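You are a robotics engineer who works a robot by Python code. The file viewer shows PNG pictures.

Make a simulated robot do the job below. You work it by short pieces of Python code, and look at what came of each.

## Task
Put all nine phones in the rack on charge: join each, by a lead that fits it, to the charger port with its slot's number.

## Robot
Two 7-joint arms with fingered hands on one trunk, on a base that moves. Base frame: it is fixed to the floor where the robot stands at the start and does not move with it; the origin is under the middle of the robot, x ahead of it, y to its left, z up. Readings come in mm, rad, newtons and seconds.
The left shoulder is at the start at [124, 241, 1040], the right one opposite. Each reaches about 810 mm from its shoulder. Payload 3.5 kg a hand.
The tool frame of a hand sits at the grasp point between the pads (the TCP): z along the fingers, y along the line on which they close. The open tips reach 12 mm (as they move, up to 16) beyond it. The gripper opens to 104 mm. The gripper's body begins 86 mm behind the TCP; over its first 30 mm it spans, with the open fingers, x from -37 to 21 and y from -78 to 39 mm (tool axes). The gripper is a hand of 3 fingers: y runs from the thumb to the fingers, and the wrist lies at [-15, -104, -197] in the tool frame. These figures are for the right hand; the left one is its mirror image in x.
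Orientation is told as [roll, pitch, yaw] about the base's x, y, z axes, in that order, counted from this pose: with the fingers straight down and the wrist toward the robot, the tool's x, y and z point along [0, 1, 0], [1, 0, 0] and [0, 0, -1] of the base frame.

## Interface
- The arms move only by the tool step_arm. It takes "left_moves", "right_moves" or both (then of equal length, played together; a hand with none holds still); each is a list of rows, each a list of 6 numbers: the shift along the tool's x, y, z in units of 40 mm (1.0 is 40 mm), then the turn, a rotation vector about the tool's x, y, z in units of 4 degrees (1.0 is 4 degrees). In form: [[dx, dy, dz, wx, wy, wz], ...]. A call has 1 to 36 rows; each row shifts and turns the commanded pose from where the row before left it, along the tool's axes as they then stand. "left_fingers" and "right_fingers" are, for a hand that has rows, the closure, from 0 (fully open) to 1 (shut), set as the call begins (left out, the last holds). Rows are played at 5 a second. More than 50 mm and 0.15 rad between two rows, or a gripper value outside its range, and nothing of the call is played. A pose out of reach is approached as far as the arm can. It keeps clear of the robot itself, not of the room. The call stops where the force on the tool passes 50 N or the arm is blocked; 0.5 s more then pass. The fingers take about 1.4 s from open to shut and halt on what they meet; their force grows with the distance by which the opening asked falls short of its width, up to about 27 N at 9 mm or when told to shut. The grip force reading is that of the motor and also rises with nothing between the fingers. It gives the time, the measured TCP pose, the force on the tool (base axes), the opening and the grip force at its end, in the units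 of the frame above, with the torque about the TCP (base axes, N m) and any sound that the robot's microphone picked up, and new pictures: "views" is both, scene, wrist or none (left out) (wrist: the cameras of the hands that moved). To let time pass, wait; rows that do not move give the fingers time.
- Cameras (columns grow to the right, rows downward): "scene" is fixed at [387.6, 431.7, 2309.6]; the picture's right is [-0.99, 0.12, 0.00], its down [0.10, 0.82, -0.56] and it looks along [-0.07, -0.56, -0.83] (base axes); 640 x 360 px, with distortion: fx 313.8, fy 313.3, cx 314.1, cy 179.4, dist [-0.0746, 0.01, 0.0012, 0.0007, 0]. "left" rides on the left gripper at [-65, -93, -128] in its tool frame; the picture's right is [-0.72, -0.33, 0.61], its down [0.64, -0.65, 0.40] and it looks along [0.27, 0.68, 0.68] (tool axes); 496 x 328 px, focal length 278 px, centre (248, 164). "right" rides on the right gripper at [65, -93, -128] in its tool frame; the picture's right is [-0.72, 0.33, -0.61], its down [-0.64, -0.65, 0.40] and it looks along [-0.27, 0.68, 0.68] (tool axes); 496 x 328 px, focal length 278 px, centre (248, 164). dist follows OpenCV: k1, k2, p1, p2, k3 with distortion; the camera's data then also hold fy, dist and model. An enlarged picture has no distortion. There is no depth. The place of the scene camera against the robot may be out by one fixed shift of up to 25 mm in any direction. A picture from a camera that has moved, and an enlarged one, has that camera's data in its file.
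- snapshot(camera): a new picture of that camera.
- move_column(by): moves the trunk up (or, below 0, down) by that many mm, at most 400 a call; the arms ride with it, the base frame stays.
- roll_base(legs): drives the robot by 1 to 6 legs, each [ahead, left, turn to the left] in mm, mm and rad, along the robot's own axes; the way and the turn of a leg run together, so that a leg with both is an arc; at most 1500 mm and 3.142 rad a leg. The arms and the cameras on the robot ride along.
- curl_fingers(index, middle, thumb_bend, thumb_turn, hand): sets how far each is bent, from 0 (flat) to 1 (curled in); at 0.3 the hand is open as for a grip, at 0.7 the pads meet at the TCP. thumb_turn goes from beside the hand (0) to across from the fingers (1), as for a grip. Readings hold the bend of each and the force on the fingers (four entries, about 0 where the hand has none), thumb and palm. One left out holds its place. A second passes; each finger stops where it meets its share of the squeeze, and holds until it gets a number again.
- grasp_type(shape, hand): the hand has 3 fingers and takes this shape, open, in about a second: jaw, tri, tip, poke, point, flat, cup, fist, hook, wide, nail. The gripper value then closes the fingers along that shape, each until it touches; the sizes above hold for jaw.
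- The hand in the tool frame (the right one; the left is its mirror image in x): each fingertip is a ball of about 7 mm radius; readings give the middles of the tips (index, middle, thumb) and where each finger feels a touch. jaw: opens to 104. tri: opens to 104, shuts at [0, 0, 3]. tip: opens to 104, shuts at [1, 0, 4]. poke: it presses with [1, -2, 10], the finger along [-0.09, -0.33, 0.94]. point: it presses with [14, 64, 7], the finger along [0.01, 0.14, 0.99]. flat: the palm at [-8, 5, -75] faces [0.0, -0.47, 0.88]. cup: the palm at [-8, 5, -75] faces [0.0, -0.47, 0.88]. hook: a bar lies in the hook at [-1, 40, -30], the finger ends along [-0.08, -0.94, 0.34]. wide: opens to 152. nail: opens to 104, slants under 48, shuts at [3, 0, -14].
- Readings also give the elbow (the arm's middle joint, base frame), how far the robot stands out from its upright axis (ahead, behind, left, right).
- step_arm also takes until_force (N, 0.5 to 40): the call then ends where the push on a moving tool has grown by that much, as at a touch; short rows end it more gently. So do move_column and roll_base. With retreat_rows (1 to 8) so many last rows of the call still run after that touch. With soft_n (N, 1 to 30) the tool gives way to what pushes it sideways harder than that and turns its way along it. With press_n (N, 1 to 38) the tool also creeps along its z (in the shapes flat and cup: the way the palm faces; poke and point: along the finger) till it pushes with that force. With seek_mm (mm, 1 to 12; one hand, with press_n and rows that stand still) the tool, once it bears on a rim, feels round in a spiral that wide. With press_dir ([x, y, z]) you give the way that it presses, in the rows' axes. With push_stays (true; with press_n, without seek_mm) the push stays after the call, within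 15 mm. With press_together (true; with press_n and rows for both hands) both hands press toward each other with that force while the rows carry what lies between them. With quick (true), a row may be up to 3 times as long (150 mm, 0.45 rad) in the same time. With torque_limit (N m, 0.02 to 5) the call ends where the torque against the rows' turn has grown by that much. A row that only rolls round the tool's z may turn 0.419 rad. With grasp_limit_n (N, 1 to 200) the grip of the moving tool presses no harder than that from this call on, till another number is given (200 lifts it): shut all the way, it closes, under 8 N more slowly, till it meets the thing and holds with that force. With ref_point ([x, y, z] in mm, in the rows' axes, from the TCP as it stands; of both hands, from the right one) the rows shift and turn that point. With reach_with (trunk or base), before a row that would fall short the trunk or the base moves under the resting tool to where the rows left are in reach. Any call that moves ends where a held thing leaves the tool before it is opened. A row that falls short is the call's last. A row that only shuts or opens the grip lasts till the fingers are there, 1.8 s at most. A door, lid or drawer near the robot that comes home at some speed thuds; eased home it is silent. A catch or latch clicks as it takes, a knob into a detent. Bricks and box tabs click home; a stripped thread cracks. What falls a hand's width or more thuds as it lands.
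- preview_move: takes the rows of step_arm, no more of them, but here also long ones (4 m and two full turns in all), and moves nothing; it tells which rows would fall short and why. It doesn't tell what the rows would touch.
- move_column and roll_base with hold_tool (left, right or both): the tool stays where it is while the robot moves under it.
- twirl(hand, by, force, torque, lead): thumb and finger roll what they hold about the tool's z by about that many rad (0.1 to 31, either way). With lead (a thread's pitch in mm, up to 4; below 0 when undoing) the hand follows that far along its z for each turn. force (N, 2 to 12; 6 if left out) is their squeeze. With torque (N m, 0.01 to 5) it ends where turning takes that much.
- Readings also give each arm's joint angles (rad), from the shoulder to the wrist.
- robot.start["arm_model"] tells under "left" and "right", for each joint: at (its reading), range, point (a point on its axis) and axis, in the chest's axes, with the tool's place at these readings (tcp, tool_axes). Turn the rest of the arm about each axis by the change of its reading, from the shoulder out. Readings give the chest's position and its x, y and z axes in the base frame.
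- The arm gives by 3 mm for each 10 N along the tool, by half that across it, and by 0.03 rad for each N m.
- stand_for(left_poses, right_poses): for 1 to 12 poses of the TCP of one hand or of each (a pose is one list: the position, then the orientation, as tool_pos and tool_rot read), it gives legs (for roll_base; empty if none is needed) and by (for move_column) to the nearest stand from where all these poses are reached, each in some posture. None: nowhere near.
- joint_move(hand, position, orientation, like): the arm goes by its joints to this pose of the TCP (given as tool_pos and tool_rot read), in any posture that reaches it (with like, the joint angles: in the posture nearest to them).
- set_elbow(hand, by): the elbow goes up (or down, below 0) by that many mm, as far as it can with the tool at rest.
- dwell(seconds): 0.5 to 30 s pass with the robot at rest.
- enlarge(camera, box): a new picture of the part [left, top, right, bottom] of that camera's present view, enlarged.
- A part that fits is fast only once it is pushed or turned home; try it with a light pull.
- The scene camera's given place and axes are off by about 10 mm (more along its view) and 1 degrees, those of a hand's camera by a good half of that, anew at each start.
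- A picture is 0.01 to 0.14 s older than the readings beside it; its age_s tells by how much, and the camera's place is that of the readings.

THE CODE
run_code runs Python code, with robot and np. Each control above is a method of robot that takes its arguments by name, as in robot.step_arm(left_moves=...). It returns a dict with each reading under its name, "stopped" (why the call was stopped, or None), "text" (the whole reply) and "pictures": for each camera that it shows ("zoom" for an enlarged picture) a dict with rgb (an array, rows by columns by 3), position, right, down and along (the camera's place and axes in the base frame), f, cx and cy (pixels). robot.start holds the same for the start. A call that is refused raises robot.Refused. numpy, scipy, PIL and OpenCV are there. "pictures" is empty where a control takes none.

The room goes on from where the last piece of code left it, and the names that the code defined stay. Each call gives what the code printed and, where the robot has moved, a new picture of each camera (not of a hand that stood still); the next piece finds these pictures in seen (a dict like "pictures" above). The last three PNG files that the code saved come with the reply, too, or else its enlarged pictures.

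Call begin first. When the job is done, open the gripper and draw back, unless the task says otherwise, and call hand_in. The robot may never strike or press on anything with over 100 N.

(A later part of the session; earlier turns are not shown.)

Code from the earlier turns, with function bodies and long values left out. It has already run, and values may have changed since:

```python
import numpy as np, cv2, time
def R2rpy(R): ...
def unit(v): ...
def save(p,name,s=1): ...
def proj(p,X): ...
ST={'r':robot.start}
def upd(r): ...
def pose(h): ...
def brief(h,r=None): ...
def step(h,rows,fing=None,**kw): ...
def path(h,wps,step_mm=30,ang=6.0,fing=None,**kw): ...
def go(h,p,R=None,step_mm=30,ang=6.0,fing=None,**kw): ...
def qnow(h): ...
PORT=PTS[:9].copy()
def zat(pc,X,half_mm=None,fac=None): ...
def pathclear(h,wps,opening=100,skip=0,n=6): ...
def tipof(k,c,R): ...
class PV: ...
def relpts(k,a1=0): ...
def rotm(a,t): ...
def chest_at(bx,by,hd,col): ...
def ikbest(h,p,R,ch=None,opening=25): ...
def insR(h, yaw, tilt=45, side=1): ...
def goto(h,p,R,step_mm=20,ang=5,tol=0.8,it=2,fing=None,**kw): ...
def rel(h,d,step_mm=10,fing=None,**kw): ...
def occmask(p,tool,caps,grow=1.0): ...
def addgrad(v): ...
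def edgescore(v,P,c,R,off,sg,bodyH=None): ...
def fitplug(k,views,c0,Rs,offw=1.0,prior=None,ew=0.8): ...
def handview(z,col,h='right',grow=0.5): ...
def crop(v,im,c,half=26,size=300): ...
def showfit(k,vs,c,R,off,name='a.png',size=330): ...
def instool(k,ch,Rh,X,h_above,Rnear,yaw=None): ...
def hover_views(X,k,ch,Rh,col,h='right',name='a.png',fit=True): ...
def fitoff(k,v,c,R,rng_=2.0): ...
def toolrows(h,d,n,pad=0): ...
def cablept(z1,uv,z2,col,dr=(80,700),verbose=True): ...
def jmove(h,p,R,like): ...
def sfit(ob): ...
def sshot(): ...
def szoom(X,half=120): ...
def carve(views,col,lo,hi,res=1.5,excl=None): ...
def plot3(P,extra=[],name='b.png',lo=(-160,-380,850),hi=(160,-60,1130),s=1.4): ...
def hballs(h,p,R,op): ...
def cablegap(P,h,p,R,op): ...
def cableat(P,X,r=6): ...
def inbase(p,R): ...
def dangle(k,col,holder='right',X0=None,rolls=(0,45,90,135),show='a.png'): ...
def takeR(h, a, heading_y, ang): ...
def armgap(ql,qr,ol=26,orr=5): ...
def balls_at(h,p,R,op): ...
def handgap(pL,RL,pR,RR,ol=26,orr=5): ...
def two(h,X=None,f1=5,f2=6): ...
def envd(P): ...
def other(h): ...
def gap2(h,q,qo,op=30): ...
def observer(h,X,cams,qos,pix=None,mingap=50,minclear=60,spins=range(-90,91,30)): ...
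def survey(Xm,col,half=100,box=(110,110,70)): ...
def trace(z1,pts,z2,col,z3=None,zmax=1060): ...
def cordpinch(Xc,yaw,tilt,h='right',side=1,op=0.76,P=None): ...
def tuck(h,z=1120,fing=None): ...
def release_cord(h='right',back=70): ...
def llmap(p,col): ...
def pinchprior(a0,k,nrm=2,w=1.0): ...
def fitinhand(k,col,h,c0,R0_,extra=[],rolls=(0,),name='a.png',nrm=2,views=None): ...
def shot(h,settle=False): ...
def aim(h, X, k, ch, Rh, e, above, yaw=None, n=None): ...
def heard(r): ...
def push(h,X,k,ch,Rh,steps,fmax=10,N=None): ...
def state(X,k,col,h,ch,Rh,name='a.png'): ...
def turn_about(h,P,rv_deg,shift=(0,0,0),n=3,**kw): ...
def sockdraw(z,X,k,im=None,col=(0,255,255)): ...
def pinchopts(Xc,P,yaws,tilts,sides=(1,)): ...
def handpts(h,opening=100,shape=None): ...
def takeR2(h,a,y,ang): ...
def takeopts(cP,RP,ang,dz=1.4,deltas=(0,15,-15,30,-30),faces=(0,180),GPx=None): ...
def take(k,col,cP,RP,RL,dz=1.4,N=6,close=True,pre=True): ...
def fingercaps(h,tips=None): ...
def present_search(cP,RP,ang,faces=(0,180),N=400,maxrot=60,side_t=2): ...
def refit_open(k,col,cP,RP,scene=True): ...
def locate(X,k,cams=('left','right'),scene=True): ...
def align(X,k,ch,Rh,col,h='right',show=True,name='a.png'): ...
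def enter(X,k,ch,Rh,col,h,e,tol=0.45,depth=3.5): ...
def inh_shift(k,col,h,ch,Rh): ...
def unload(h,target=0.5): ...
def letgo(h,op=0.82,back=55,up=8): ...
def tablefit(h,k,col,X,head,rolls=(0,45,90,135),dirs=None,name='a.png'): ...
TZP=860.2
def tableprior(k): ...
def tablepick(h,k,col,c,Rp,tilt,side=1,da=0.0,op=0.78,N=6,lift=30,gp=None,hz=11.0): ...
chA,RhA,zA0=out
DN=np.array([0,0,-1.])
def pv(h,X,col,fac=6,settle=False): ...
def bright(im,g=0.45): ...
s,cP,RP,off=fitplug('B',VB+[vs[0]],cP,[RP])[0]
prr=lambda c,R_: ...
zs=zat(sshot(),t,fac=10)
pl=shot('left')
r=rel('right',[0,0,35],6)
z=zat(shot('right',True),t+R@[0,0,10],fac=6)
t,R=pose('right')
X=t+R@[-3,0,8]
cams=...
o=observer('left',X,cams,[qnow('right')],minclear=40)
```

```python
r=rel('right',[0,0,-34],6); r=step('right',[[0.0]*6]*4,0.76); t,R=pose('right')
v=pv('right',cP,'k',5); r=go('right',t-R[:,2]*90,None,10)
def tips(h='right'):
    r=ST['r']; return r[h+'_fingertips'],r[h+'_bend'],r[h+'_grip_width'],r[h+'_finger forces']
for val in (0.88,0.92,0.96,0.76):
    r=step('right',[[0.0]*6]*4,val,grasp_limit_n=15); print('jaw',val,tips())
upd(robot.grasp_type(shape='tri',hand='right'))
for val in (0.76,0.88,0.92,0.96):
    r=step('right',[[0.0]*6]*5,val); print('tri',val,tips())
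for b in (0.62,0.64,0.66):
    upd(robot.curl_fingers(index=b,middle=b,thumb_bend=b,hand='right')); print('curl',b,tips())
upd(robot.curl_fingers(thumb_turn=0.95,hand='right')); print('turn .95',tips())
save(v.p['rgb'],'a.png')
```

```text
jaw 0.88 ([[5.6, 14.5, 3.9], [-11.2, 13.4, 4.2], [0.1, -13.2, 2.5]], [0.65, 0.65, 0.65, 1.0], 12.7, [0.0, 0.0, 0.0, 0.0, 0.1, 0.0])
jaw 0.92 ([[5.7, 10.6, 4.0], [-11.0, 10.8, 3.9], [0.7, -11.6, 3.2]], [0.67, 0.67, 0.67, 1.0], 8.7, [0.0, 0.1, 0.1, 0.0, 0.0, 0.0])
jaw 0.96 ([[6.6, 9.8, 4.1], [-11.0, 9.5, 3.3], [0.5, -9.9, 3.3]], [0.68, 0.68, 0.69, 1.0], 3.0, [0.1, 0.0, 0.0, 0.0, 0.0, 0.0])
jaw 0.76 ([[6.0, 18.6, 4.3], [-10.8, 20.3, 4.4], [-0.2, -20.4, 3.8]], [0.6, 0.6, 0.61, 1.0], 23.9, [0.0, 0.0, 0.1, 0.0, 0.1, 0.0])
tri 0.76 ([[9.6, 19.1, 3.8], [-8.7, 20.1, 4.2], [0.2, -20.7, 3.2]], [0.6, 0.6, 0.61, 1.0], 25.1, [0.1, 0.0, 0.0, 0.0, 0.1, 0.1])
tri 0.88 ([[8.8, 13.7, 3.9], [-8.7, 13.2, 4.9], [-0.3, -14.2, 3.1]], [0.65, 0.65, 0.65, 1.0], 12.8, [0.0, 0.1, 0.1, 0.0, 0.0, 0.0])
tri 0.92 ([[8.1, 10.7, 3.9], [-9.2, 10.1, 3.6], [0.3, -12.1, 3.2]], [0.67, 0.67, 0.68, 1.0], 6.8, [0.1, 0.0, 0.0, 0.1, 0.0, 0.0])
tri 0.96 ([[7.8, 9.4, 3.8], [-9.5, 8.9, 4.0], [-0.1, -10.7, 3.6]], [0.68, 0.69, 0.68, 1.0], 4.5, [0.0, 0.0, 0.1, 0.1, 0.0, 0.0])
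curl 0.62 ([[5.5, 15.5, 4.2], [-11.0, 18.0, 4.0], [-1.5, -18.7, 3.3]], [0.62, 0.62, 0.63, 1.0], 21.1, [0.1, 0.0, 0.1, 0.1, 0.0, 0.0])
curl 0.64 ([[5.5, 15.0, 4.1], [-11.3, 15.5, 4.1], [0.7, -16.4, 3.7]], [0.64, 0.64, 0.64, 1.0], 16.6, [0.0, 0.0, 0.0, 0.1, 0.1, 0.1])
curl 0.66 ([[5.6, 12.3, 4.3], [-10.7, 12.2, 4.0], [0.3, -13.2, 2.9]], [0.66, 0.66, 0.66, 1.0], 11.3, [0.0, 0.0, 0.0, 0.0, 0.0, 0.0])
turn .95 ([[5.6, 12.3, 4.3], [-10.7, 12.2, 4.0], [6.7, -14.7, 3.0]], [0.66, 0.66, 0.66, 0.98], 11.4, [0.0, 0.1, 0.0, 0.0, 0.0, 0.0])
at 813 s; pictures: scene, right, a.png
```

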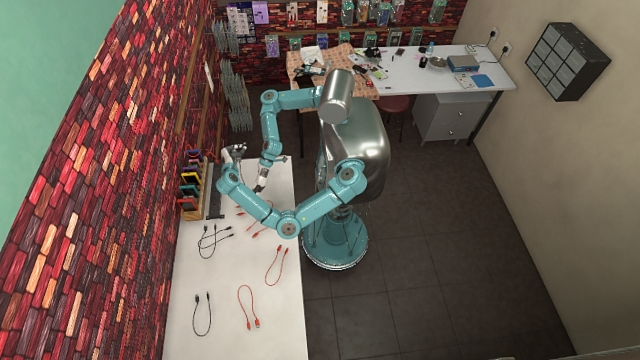

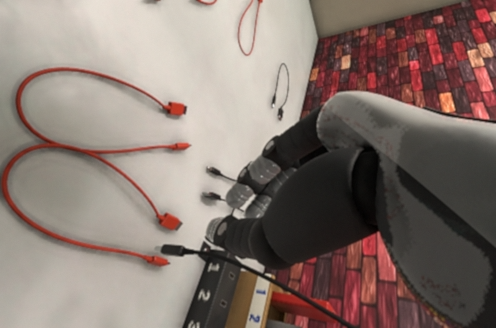

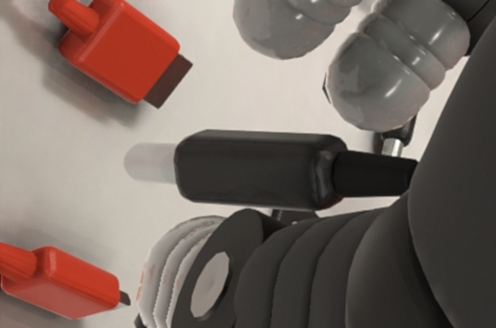

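```python
upd(robot.grasp_type(shape='tri',hand='right')); r=step('right',[[0.0]*6]*5,0.76)
GPT=np.array([0,0,3.5])
def axprior(cP,aP,wc=0.3,wa=200): return lambda c_,R_: wc*np.sum((c_-cP)**2)+wa*np.sum((R_[:,0]-aP)**2)
cP=np.array([595.6,-432,944.5]); aP=unit(np.array([-0.04,-0.01,-1]))
Rr=takeR('right',aP,40,25); pg=cP-aP*3-Rr@GPT
r=goto('right',pg-Rr[:,2]*80,Rr,12,it=0); va=pv('right',cP,'k',5,True)
Rr=takeR('right',aP,80,25); pg=cP-aP*3-Rr@GPT
r=goto('right',pg-Rr[:,2]*80,Rr,12,it=0); vb=pv('right',cP,'k',5,True)
res=fitplug('B',[va,vb],cP,[RP@rotm([1,0,0],np.radians(a)) for a in (0,30,60)],prior=axprior(cP,aP,0.02,50))
for s,c,R,off in res: print(round(s,1),c,R[:,0],off.ravel())
s,c,Rp,off=res[0]; showfit('B',[va,vb],c,Rp,off,'a.png',450)
```

```text
-416.7 [ 596.49 -433.28  945.38] [-0.   -0.02 -1.  ] [-0.01 -0.15 -0.05  0.06]
-414.7 [ 596.53 -433.2   945.45] [-0.02 -0.02 -1.  ] [-0.01 -0.    0.04  0.02]
-414.0 [ 596.3  -433.27  945.57] [-0.   -0.02 -1.  ] [-0.04 -0.2  -0.05  0.12]
at 825 s; pictures: scene, right, a.png
```

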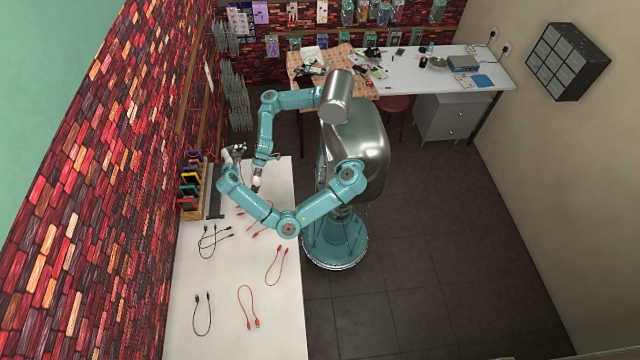

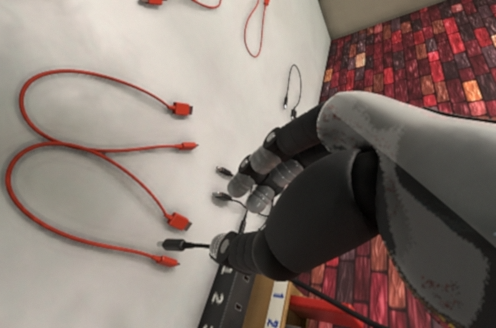

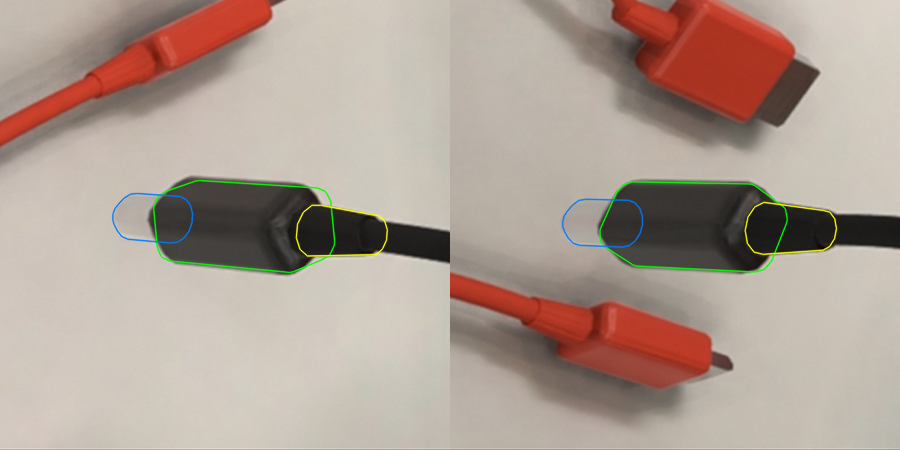

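```python
cP=c; aP=Rp[:,0]; RP=Rp
Rr=takeR('right',aP,80,25); pg=cP-aP*3-Rr@GPT
r=goto('right',pg-Rr[:,2]*25,Rr,10,it=1); r=goto('right',pg,Rr,6,it=2,tol=0.6); brief('right'); v0=pv('right',cP,'k',5,True)
t,R=pose('right'); print('tool err',R.T@(pg-t)); o=fitoff('B',v0,cP,RP,2.4); print('image offset',o)
im0=v0.draw('B',cP,RP,(0,0))
r=step('right',[[0.0]*6]*3,0.88,grasp_limit_n=7); print(tips(),r['right_touch']); im1=pv('right',cP,'k',5).draw('B',cP,RP,(0,0))
save(np.hstack([im0,im1]),'a.png',1.4)
```

```text
right t 830.4 pos [ 596.1 -432.7  953.2] rpy [-24.9   1.1  80.2] F [0.1 0.  0.1] w 24.0 gf 0.0 stop None
tool err [ 1.48 -0.32  1.03]
image offset [-0.83 -0.31]
Traceback (most recent call last):
  File "code141", line 7, in <module>
    r=step('right',[[0.0]*6]*3,0.88,grasp_limit_n=7); print(tips(),r['right_touch']); im1=pv('right',cP,'k',5).draw('B',cP,RP,(0,0))
                                                                   ~^^^^^^^^^^^^^^^
KeyError: 'right_touch'
at 832 s; pictures: scene, right, 1316_zoom.png
```

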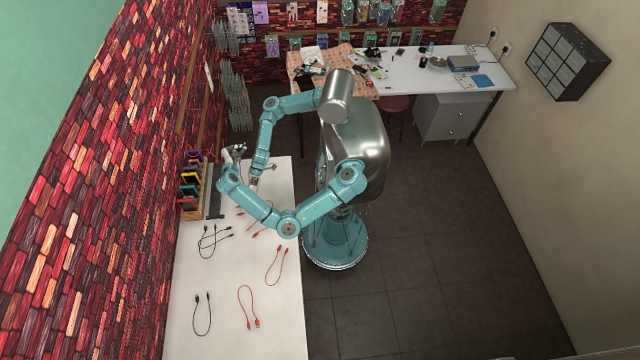

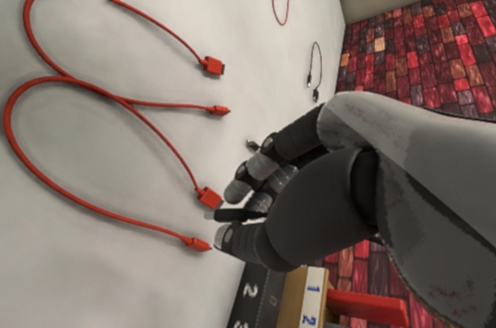

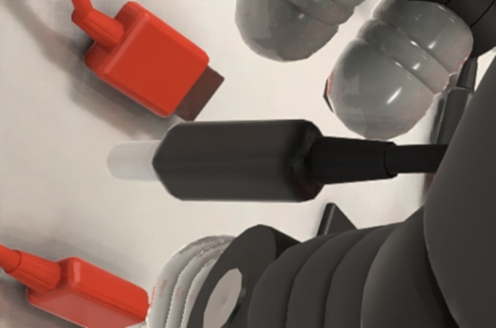

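```python
def tips(h='right'):
    r=ST['r']; return r[h+'_fingertips'],r[h+'_grip_width'],r[h+'_finger forces'],r.get(h+'_touch')
t,R=pose('right'); r=step('right',toolrows('right',pg-t,1,1)); t,R=pose('right'); print('tool err',R.T@(pg-t))
im1=pv('right',cP,'k',5,True).draw('B',cP,RP,(0,0))
r=step('right',[[0.0]*6]*4,0.98,grasp_limit_n=7); print(tips()); im2=pv('right',cP,'k',5,True).draw('B',cP,RP,(0,0)); print(tips())
save(np.hstack([im1,im2]),'a.png',1.4)
```

```text
tool err [-1.08  0.49 -1.  ]
([[9.2, 9.1, 3.7], [-9.5, 7.6, 2.9], [-1.1, -6.7, 2.5]], 4.0, [4.0, 0.8, 0.1, 0.1, 4.6, 0.1], [[7.0, 5.4, 4.1], [-4.1, 3.7, 1.1], [2.7, -2.2, 3.4]])
([[9.2, 9.1, 3.7], [-9.5, 7.6, 2.9], [-1.1, -6.7, 2.5]], 4.0, [4.1, 0.7, 0.0, 0.0, 4.5, 0.1], [[6.8, 5.0, 4.5], [-4.2, 4.0, 1.1], [1.8, -1.9, 2.8]])
at 838 s; pictures: scene, right, a.png
```

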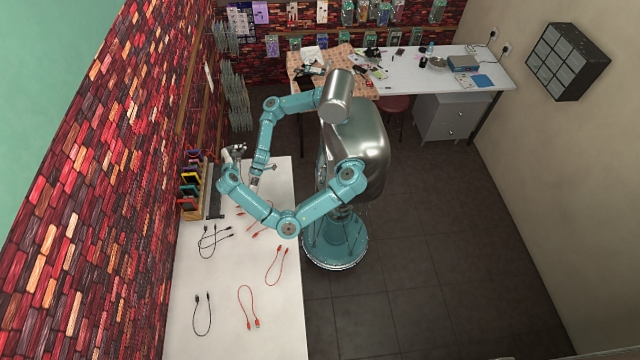

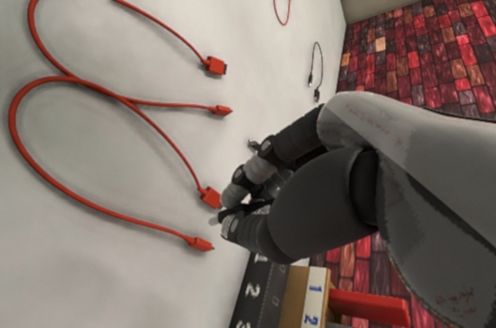

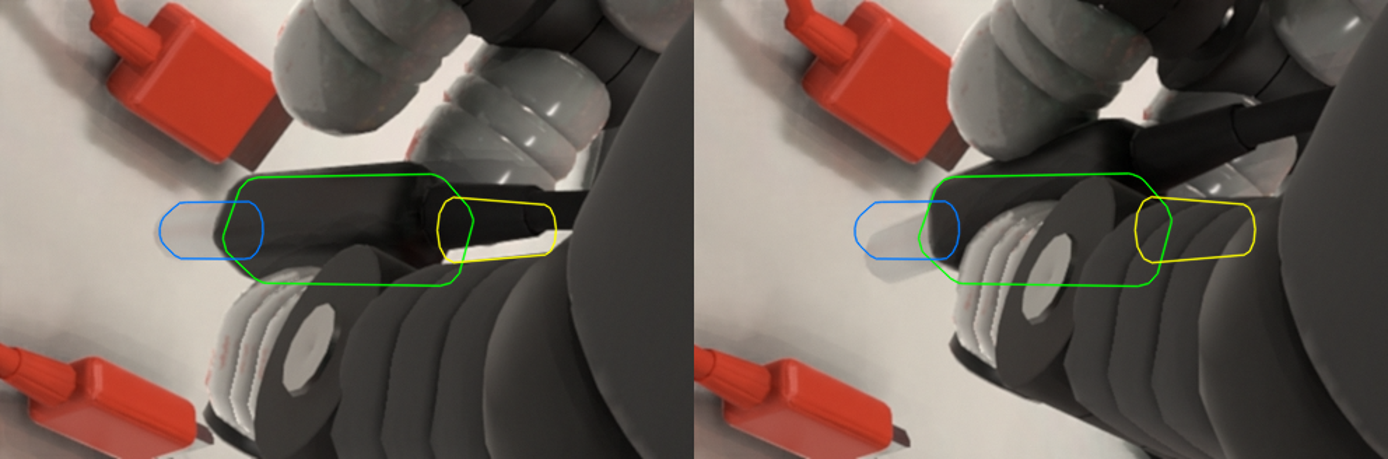

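```python
def lineprior(t,R,g,w=1.0):
    G=t+R@np.array(g,float)
    return lambda c_,R_: w*np.sum(np.cross(G-c_,R_[:,0])**2)
def axR(a,roll=0,ref=(0,1,0)):
    a=unit(np.array(a,float)); w=unit(np.cross(np.cross(a,ref),a)); return np.array([a,w,np.cross(a,w)]).T@rotm([1,0,0],np.radians(roll))
v=pv('right',cP,'k',5); t,R=v.p['tool']; a0=R@unit(np.array([0.4,-0.3,0.87])); c0=t+R@[2.5,1.5,3.5]+a0*1
res=fitplug('B',[v],c0,[axR(a0,r_,R[:,1]) for r_ in (0,30,60)],offw=0.3,prior=lineprior(t,R,(2.5,1.5,3.5)))
for s,c,Rp,off in res: print(round(s,1),R.T@(c-t),R.T@Rp[:,0],off.ravel())
s,c,Rp,off=res[0]; im1=v.draw('B',c,Rp,off[0]); chB,RhB=R.T@(c-t),R.T@Rp
r=step('right',[[0.0]*6]*4,None,grasp_limit_n=14); print(tips()); im2=pv('right',cP,'k',5,True).draw('B',c,Rp,off[0]); print(tips())
save(np.hstack([im1,im2]),'a.png',1.4); print(relpts('B')[:,0].min())
```

```text
-32.1 [2.24 1.47 2.95] [ 0.23 -0.2   0.95] [-0.14 -0.04]
-31.7 [2.42 1.73 2.69] [ 0.22 -0.21  0.95] [-0.25  0.02]
-29.5 [2.64 2.08 2.66] [ 0.21 -0.25  0.95] [-0.22 -0.21]
([[9.6, 9.5, 4.0], [-9.5, 7.6, 2.9], [-0.2, -8.5, 1.7]], 4.2, [3.8, 0.5, 0.1, 0.0, 3.9, 0.0], [[7.2, 5.0, 4.0], [-3.1, 3.9, 0.5], [2.0, -3.6, 2.5]])
([[7.9, 10.0, 3.5], [-8.9, 5.8, 2.4], [0.3, -7.5, 3.2]], 1.8, [3.9, 0.8, 0.1, 0.0, 3.8, 0.0], [[6.2, 4.9, 3.9], [-2.8, 4.2, 0.6], [2.7, -3.1, 2.7]])
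-20.25
at 840 s; pictures: scene, a.png
```

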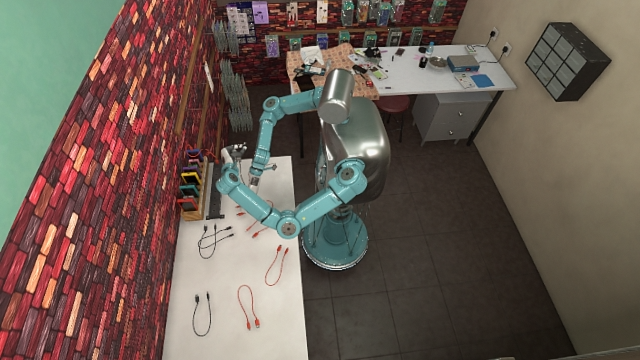

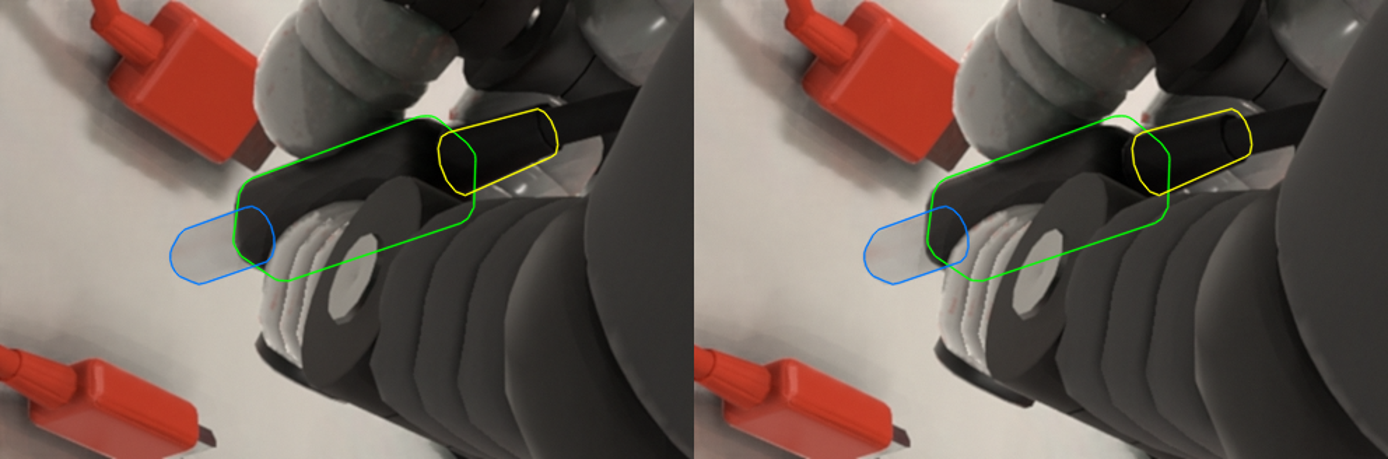

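```python
tL,RL0=pose('left'); tR,RR0=pose('right')
pI,RI=instool('A',chA,RhA,PORT[7],25,insR('left',-90,34,1)); print(pI,np.round(np.degrees(R2rpy(RI))),RI)
for by in (-487,-560,-620,-680):
  for hd in (0,-0.2):
    for col in (380,280):
        res=ikbest('left',pI,RI,chest_at(102,by,hd,col)); print(by,hd,col,res if not isinstance(res,tuple) else [np.round(x,2) for x in res])
wR=[(np.array([590,-620,1050.]),RR0)]; print(pathclear('right',wR,5))
wL=[(np.array([600,-470,1200.]),RL0),(np.array([620,-480,1080.]),RI)]; e,cl,q=pathclear('left',wL,10); print(e,cl,q,handgap(*wL[-1],*wR[-1],10,5))
```

```text
[ 770.87 -663.71  946.16] [ 56.   0. -95.] [[ 0.56 -0.1   0.82]
 [-0.05 -1.   -0.08]
 [ 0.83 -0.   -0.56]]
-487 0 380 None
-487 0 280 [np.float64(0.2), array([ 1.34, -0.2 , -1.26,  0.81,  0.81, -0.49, -0.93])]
-487 -0.2 380 [np.float64(0.41), array([ 1.17,  0.  , -1.42,  0.75,  0.65, -0.25, -0.65])]
-487 -0.2 280 [np.float64(0.59), array([ 1.6 ,  0.18, -1.77,  1.23,  0.52, -0.45, -0.02])]
-560 0 380 [np.float64(0.26), array([ 1.13, -0.14, -1.25,  0.59,  1.39, -0.27, -1.64])]
-560 0 280 [np.float64(0.43), array([ 1.21,  0.03, -1.09,  1.14,  0.76, -0.62, -1.02])]
-560 -0.2 380 [np.float64(0.67), array([ 1.33,  0.27, -1.79,  1.08,  0.16, -0.22,  0.19])]
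-560 -0.2 280 [np.float64(0.81), array([ 1.29,  0.41, -1.29,  1.46,  0.61, -0.61, -0.55])]
-620 0 380 [np.float64(0.48), array([ 1.38,  0.08, -1.94,  0.87, -0.03,  0.01,  0.45])]
-620 0 280 [np.float64(0.68), array([ 1.49,  0.28, -1.59,  1.3 ,  0.88, -0.38, -0.62])]
-620 -0.2 380 [np.float64(0.86), array([ 1.07,  0.45, -1.34,  1.24,  0.68, -0.3 , -0.72])]
-620 -0.2 280 [np.float64(0.93), array([ 1.27,  0.59, -1.3 ,  1.59,  0.68, -0.56, -0.59])]
-680 0 380 [np.float64(0.66), array([ 1.37,  0.26, -1.88,  1.01, -0.19,  0.04,  0.52])]
-680 0 280 [np.float64(0.85), array([ 1.54,  0.45, -1.67,  1.4 ,  0.98, -0.3 , -0.68])]
-680 -0.2 380 [np.float64(1.02), array([ 1.09,  0.62, -1.4 ,  1.33,  0.81, -0.23, -0.78])]
-680 -0.2 280 [np.float64(0.84), array([ 0.9 ,  0.59, -0.74,  1.67,  0.84, -0.76, -1.1 ])]
(np.float64(3.1446589887507564e-05), np.float64(93.40335551135968), array([ 1.55,  0.9 , -1.63,  2.01,  1.24, -0.76, -0.33]))
0.0002746508158188841 208.19701660958748 [ 0.96  0.53 -1.07  2.02  0.59 -0.9  -0.66] (np.float64(53.09392349627613), (np.int64(10), np.int64(14)))
at 840 s; pictures: none, as the robot has not moved
```

```python
r=path('right',[(np.array([590,-640,1060.]),RR0)],14); print(tips())
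r=path('left',[(np.array([600,-480,1200.]),RL0),(np.array([620,-480,1080.]),RI)],14,ang=5); brief('left'); print(tips('left'),tips())
pl=shot('left',True); pr=shot('right'); save(np.hstack([pl['rgb'],pr['rgb']]),'a.png',1.5)
print(proj(pl,pose('right')[0]),proj(pr,pose('left')[0]))
```

```text
([[8.8, 10.0, 3.7], [-8.6, 7.7, 4.2], [0.4, -9.2, 3.7]], 0.6, [2.3, 0.4, 0.0, 0.0, 2.0, 0.1], [[5.6, 5.0, 4.3], [-2.7, 5.4, 3.0], [1.7, -3.3, 4.8]])
left t 851.4 pos [ 622.9 -480.3 1079.1] rpy [ 55.7   0.  -95.6] F [ 0.1 -0.2 -0.1] w 2.6 gf 6.4 stop None
([[-1.8, 6.8, 3.5], [9.0, -1.6, -58.8], [-1.8, -10.8, 3.1]], 2.6, [5.9, 0.0, 0.1, 0.0, 5.7, 0.1], [[-0.8, 2.1, 3.5], None, [-0.9, -4.7, 3.3]]) ([[8.8, 10.0, 3.7], [-8.0, 7.0, 2.9], [0.2, -7.6, 2.9]], 3.5, [2.3, 0.4, 0.1, 0.1, 2.2, 0.0], [[6.5, 5.4, 3.9], [-3.0, 5.3, 0.5], [2.6, -2.2, 3.1]])
[210.41  75.5 ] [318.12  93.35]
at 852 s; pictures: scene, right, left, a.png
```

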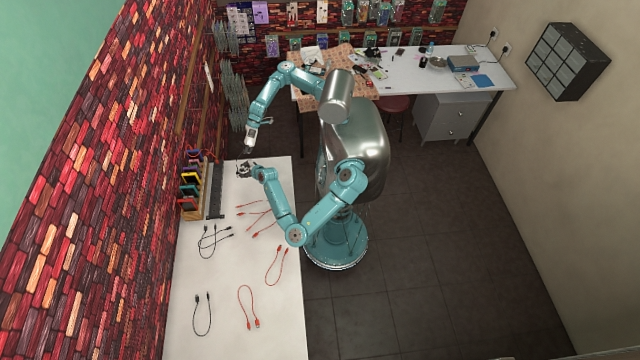

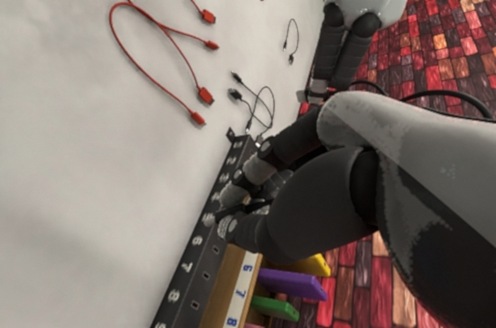

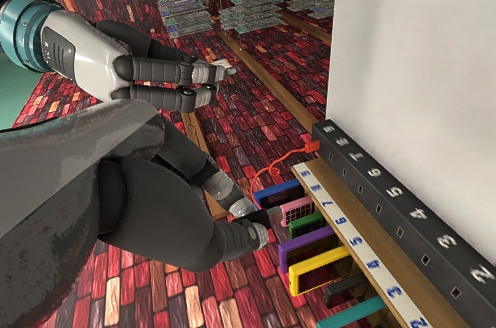

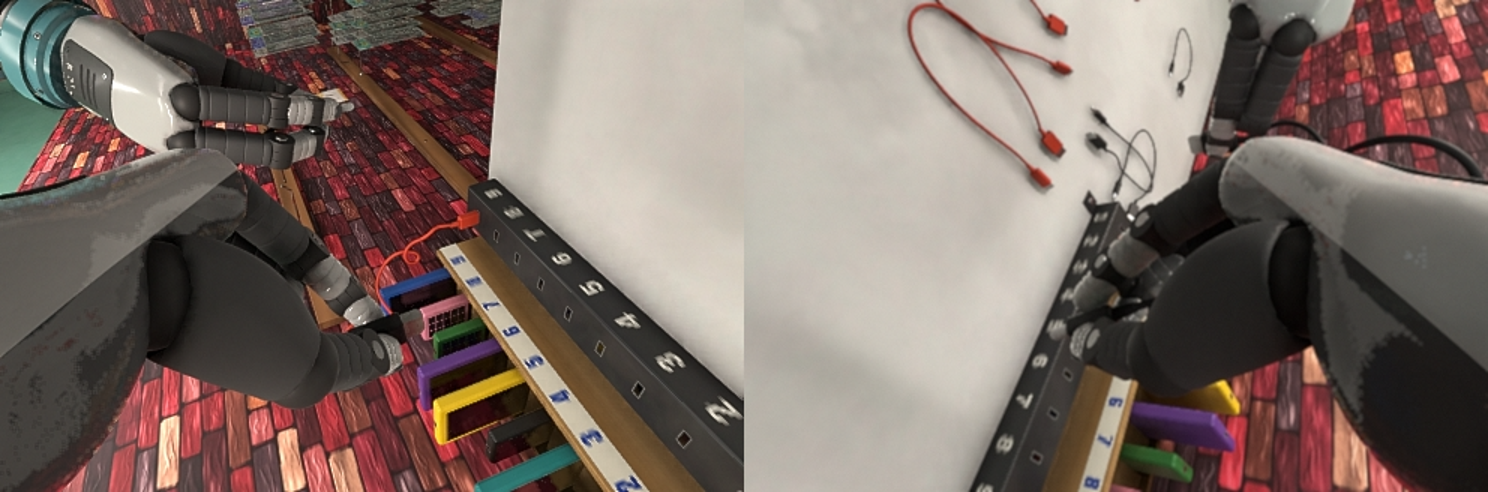

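```python
def both(h,X=None,f1=5,f2=6):
    za,zb=two(h,X,f1,f2); return za,zb
za,zb=two('right'); zc,zd=two('left',X=pose('left')[0]+pose('left')[1]@chA)
def ann(z,k,h,ch,Rh):
    t,R=pose(h); return PV(z,'k').draw(k,t+R@ch,R@Rh,(0,0))
save(np.vstack([np.hstack([bright(ann(za,'B','right',chB,RhB),0.7),bright(ann(zb,'B','right',chB,RhB),0.7)]),np.hstack([bright(ann(zc,'A','left',chA,RhA),0.7),bright(ann(zd,'A','left',chA,RhA),0.7)])]),'a.png',1.5)
```

```text
at 852 s; pictures: a.png
```

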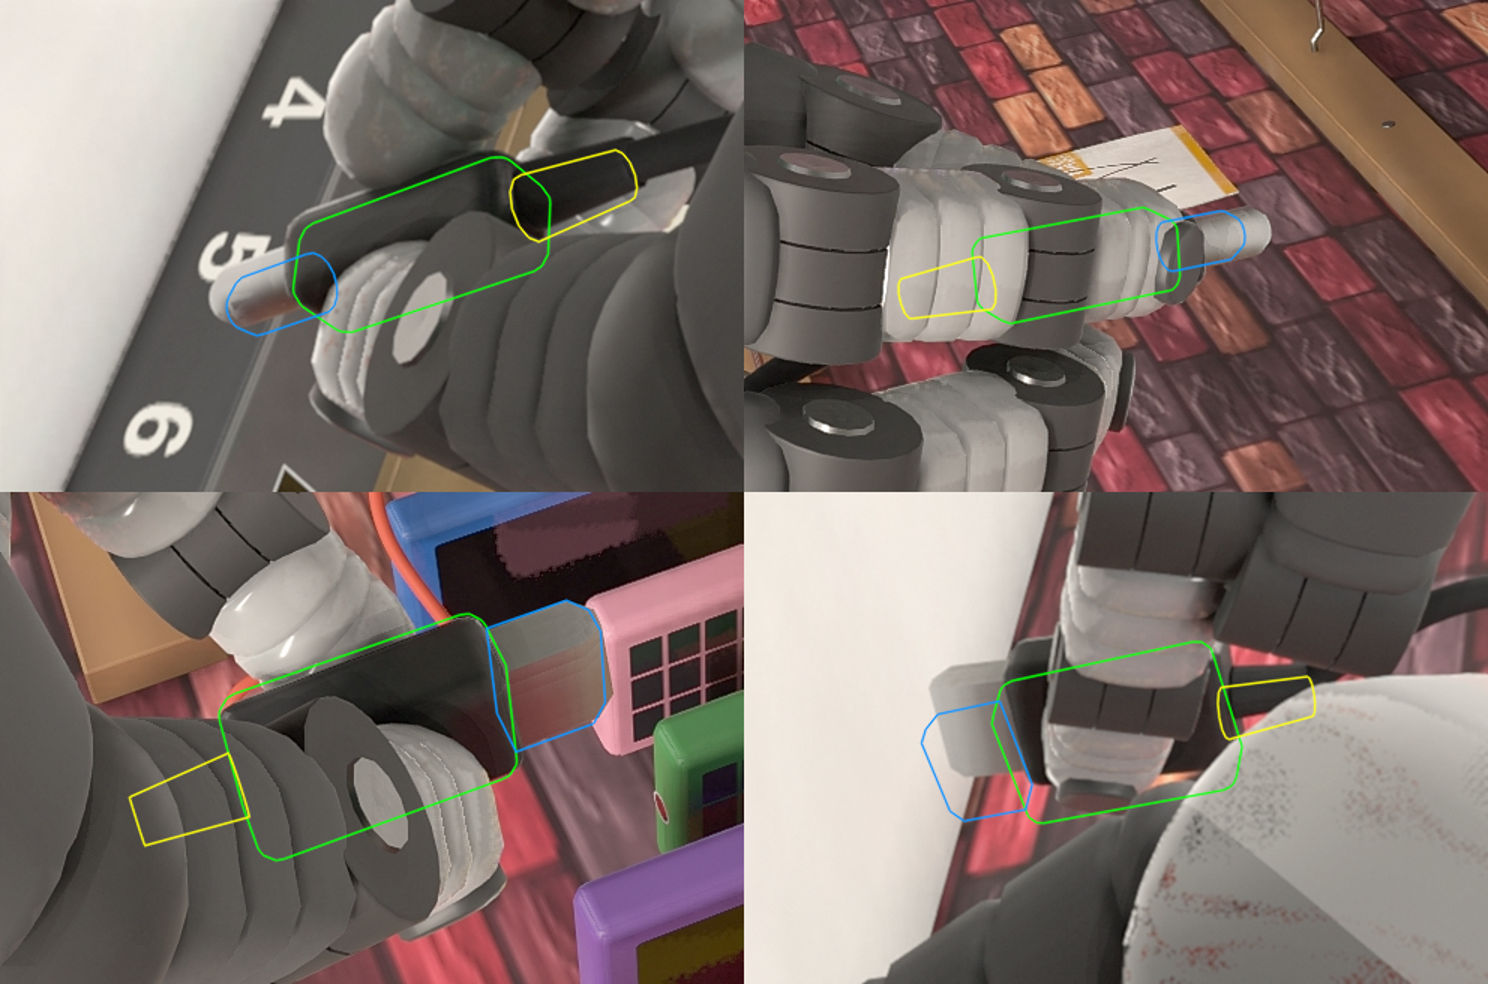

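```python
def own(h,fac=5,X=None):
    pc=shot(h); t,R=pc['tool']; z=zat(pc,t+R@([0,0,8] if X is None else X),fac=fac); z['tool']=pc['tool']; return z
ims=[own('right')['rgb']]
print(ST['r']['right_bend'])
r=upd(robot.curl_fingers(index=0.70,middle=0.71,thumb_bend=0.72,hand='right')); print(r['right_bend'],tips()); ims.append(own('right')['rgb'])
r=upd(robot.dwell(seconds=3)); print(r['right_bend'],tips()); ims.append(own('right')['rgb'])
save(bright(np.hstack(ims),0.7),'a.png',1)
```

```text
[0.67, 0.7, 0.69, 1.0]
[0.65, 0.71, 0.7, 1.0] ([[6.3, 10.1, 4.8], [-10.8, 5.1, 2.4], [-0.3, -8.2, 2.4]], 6.0, [1.7, 0.2, 0.1, 0.0, 1.5, 0.0], [[4.9, 4.9, 4.8], None, [1.0, -2.6, 4.1]])
[0.61, 0.71, 0.72, 1.0] ([[5.3, 14.9, 6.3], [-10.8, 5.1, 2.4], [1.5, -3.5, 0.9]], 4.0, [7.0, 0.0, 0.0, 0.0, 7.1, 0.0], [[3.9, 9.9, 5.0], None, [2.3, 1.4, 2.7]])
at 857 s; pictures: scene, a.png
```

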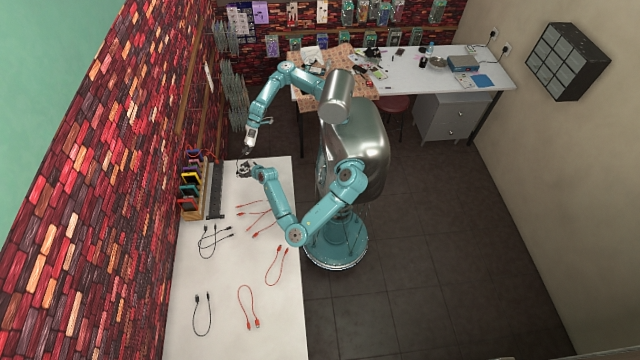

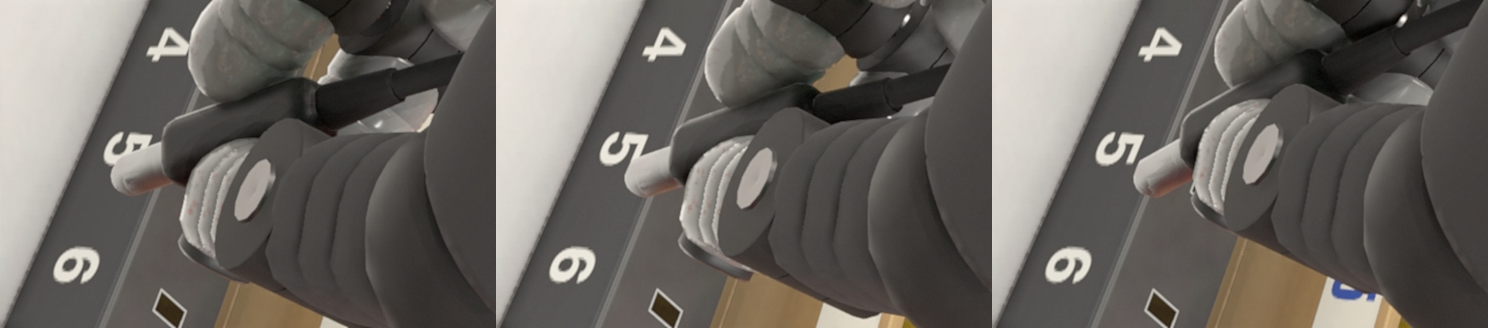

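```python
ims=[own('right')['rgb']]
for i in range(2):
    r=upd(robot.dwell(seconds=4)); print(r['right_bend'],tips()); ims.append(own('right')['rgb'])
za,zb=two('right',f2=8)
save(bright(np.vstack([np.hstack(ims),np.hstack([za['rgb'],zb['rgb'],zb['rgb']*0])]),0.7),'a.png',1)
```

```text
[0.61, 0.71, 0.72, 1.0] ([[5.3, 14.9, 6.3], [-10.8, 5.1, 2.4], [1.5, -3.5, 0.9]], 4.0, [7.0, 0.0, 0.2, 0.0, 7.2, 0.0], [[3.6, 10.1, 5.2], None, [1.7, 1.9, 2.1]])
[0.61, 0.71, 0.72, 1.0] ([[5.3, 14.9, 6.3], [-10.8, 5.1, 2.4], [1.5, -3.5, 0.9]], 4.0, [7.1, 0.0, 0.0, 0.0, 7.0, 0.0], [[4.0, 10.0, 5.6], None, [1.9, 1.5, 3.1]])
at 865 s; pictures: scene, a.png
```

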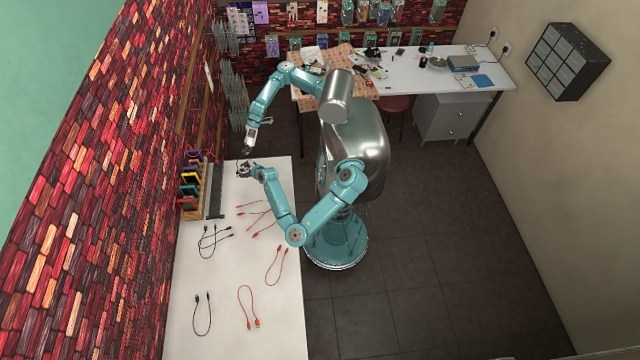

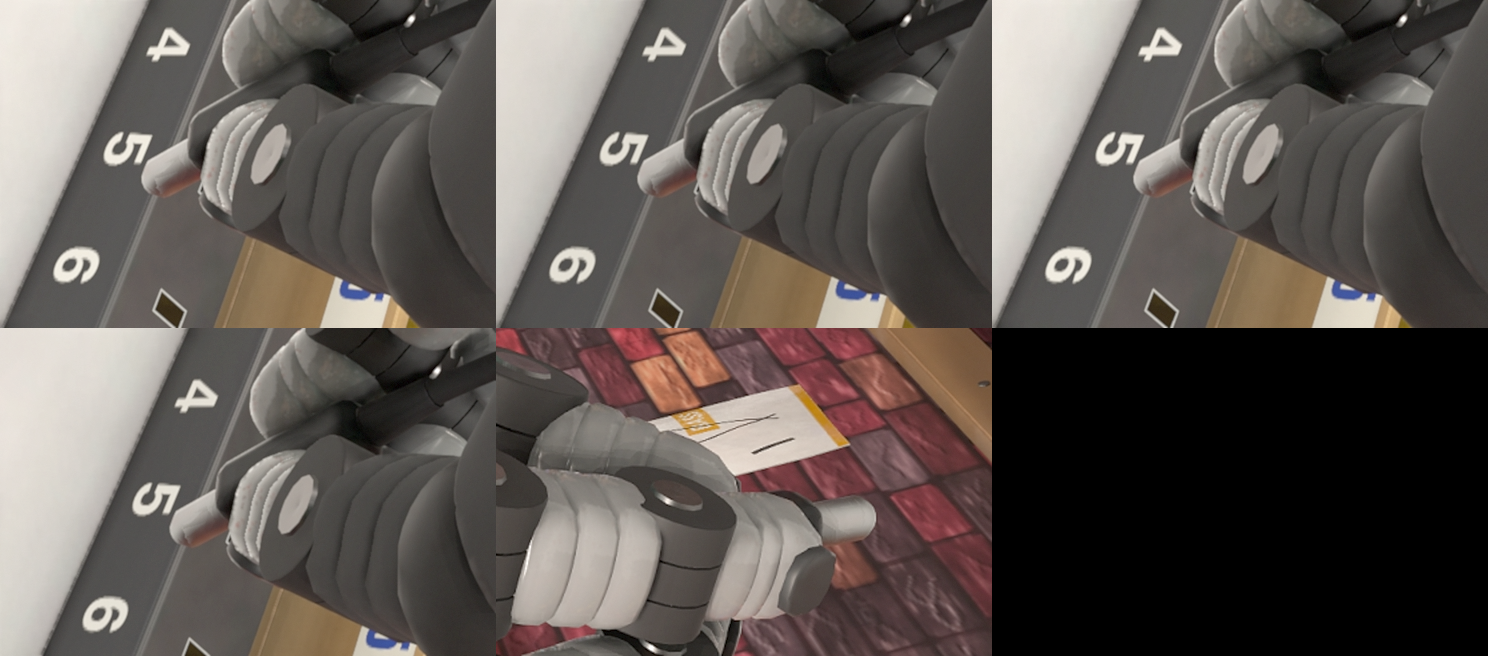

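```python
from scipy.optimize import least_squares
def keyfit(obs,c0,a0,line=None,wl=0.7):
    # obs: (picture,(u,v),s) with s the place along the plug axis; returns centre and axis
    e1=unit(np.cross(a0,[0.3,0.5,0.8])); e2=np.cross(a0,e1)
    def f(x):
        c=c0+x[:3]; a=unit(a0+x[3]*e1+x[4]*e2); out=[]
        for p,uv,s in obs:
            X=c+a*s; out+=list((proj(p,X)-uv)*np.linalg.norm(X-p['position'])/p['f']/0.4)
        if line is not None: out+=list(np.cross(line-c,a)*wl)
        return out+list(x[:3]*0.03)+list(x[3:]*0.5)
    x=least_squares(f,np.zeros(5)).x; print('key res',np.round(f(x)[:2*len(obs)],1))
    return c0+x[:3],unit(a0+x[3]*e1+x[4]*e2)
t,R=za['tool']; G=t+R@[2.9,5.7,3.9]
c,a=keyfit([(za,(183,202),20.25),(za,(424,48),-20.25),(zb,(372,191),20.25)],G,R@unit(np.array([0.2,-0.3,0.9])),G)
print(R.T@(c-t),R.T@a)
Rp=axR(a,0,R@[0.2,0.94,0.28])
vs=[PV(z,'k',occmask(z,za['tool'],fingercaps('right'),0.0)) for z in (za,zb)]
s,c2,R2,off=fitplug('B',vs,c,[Rp],offw=0.5,prior=axprior(c,a,0.5,300))[0]; print(s,R.T@(c2-t),R.T@R2[:,0],off.ravel())
save(bright(np.vstack([np.hstack([v.draw('B',c,Rp,(0,0)) for v in vs]),np.hstack([v.draw('B',c2,R2,o) for v,o in zip(vs,off)])]),0.7),'a.png',1.4)
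```

```text
key res [-0.3 -0.7 -1.   0.6 -1.3  0.3]
[1.47 8.19 6.67] [ 0.14 -0.39  0.91]
-50.60886837893128 [2.98 8.42 6.74] [ 0.21 -0.35  0.91] [-1.03 -0.46 -0.41  0.57]
at 865 s; pictures: a.png
```

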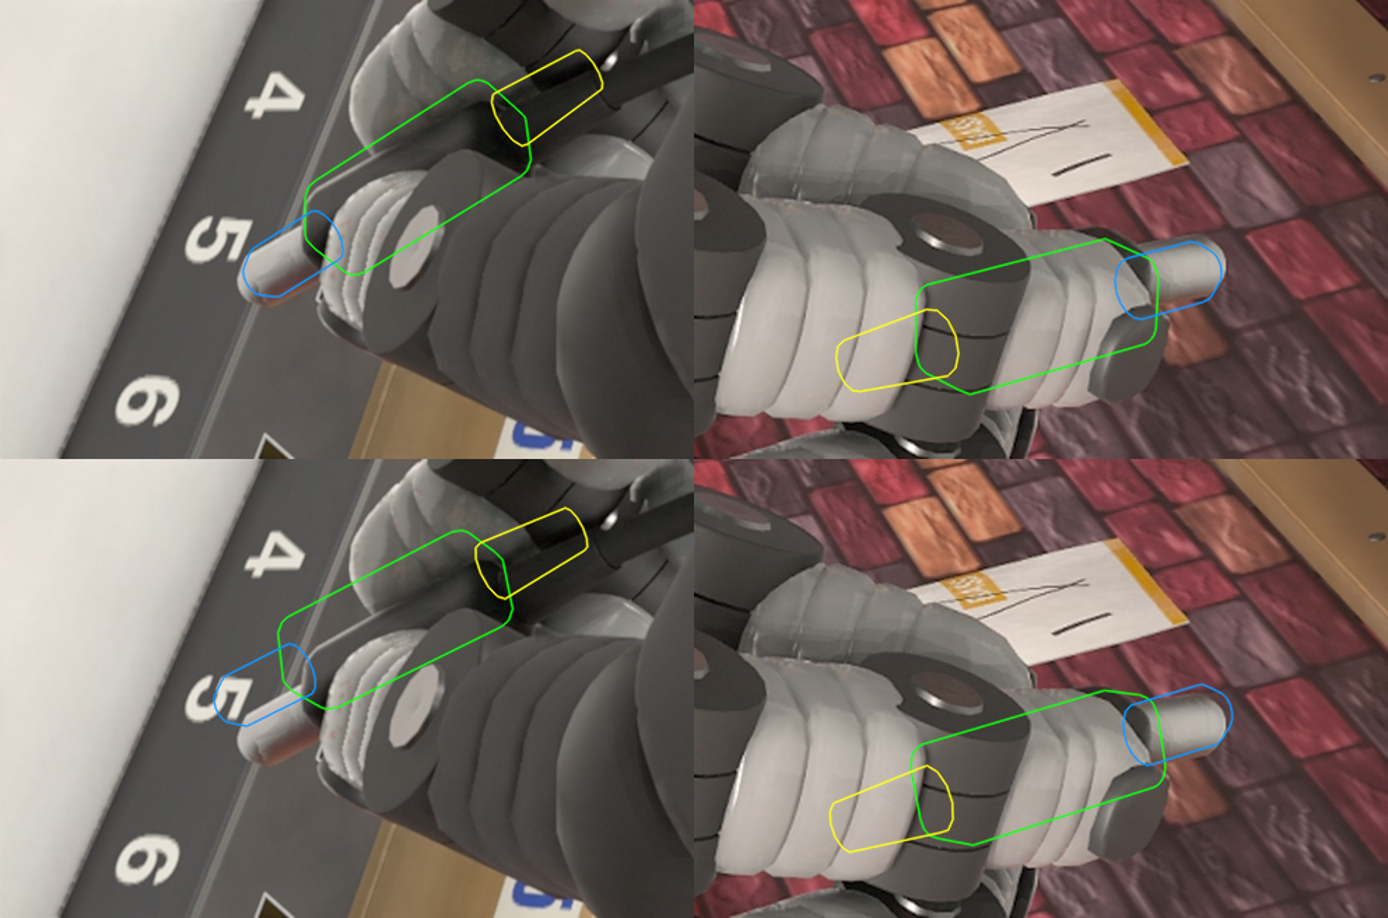

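```python
c,a=keyfit([(za,(181,204),20.25),(za,(438,60),-20.25),(zb,(373,189),20.25)],G,R@unit(np.array([0.1,-0.3,0.9])),G); chB=R.T@(c-t); RhB=axR(R.T@a,0,[0.2,0.94,0.28]); print(chB,RhB[:,0])
def upR(h,Rh,yaw):
    # tool orientation with the held plug pointing down and the tool y axis heading yaw
    a=Rh[:,0]; y=unit(np.array([0,1.,0])-a*a[1]); A=np.array([a,y,np.cross(a,y)]).T
    w=np.array([np.cos(np.radians(yaw)),np.sin(np.radians(yaw)),0]); B=np.array([DN,w,np.cross(DN,w)]).T; return B@A.T
Xt=np.array([610,-630,TZP])
for yaw in (0,20,40):
    Rt=upR('right',RhB,yaw); pt=Xt+[0,0,25]-Rt@tipof('B',chB,RhB)
    wps=[(np.array([590,-660,1020.]),Rt),(pt,Rt)]; e,cl,q=pathclear('right',wps,5); print(yaw,round(e,1),round(cl),q,round(gap2('right',q,qnow('left'))),[round(handgap(*pose('left'),p,R_,10,5)[0]) for p,R_ in wps],proj(pl,pt))
```

```text
key res [-0.1 -1.1 -1.7  0.8 -1.7  0.4]
[0.14 8.36 7.14] [ 0.21 -0.41  0.88]
0 0.0 34 [ 0.91  0.56 -1.57  1.88 -0.24 -1.52  1.48] 100 [76, 102] [349.9   52.29]
20 0.0 34 [ 0.85  0.76 -1.48  1.96 -0.28 -1.07  1.31] 112 [109, 114] [347.87  51.43]
40 0.0 34 [ 0.75  0.89 -1.31  1.9  -0.14 -0.55  0.99] 124 [114, 126] [345.9   51.81]
at 865 s; pictures: none, as the robot has not moved
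```

```python
Rt=upR('right',RhB,15); pt=Xt+[0,0,25]-Rt@tipof('B',chB,RhB)
r=path('right',[(np.array([590,-660,1020.]),Rt),(pt,Rt)],12,ang=5); brief('right'); print(tips())
t,R=pose('right'); za,zb=two('right',X=t+R@chB,f2=8); vs=[PV(z,'k',occmask(z,za['tool'],fingercaps('right'),0.0)) for z in (za,zb)]
save(bright(np.hstack([v.draw('B',t+R@chB,R@RhB,(0,0)) for v in vs]),0.7),'a.png',1.5)
```

```text
right t 870.0 pos [ 600.1 -631.5  907.8] rpy [-13.1 -24.8  15.2] F [ 0.1  0.1 -0.4] w 4.0 gf 7.1 stop None
([[5.3, 14.9, 6.3], [-10.8, 5.1, 2.4], [1.5, -3.5, 0.9]], 4.0, [7.0, 0.0, 0.0, 0.0, 7.0, 0.0], [[4.5, 11.0, 4.7], None, [1.7, 2.1, 2.9]])
at 870 s; pictures: scene, right, a.png
```

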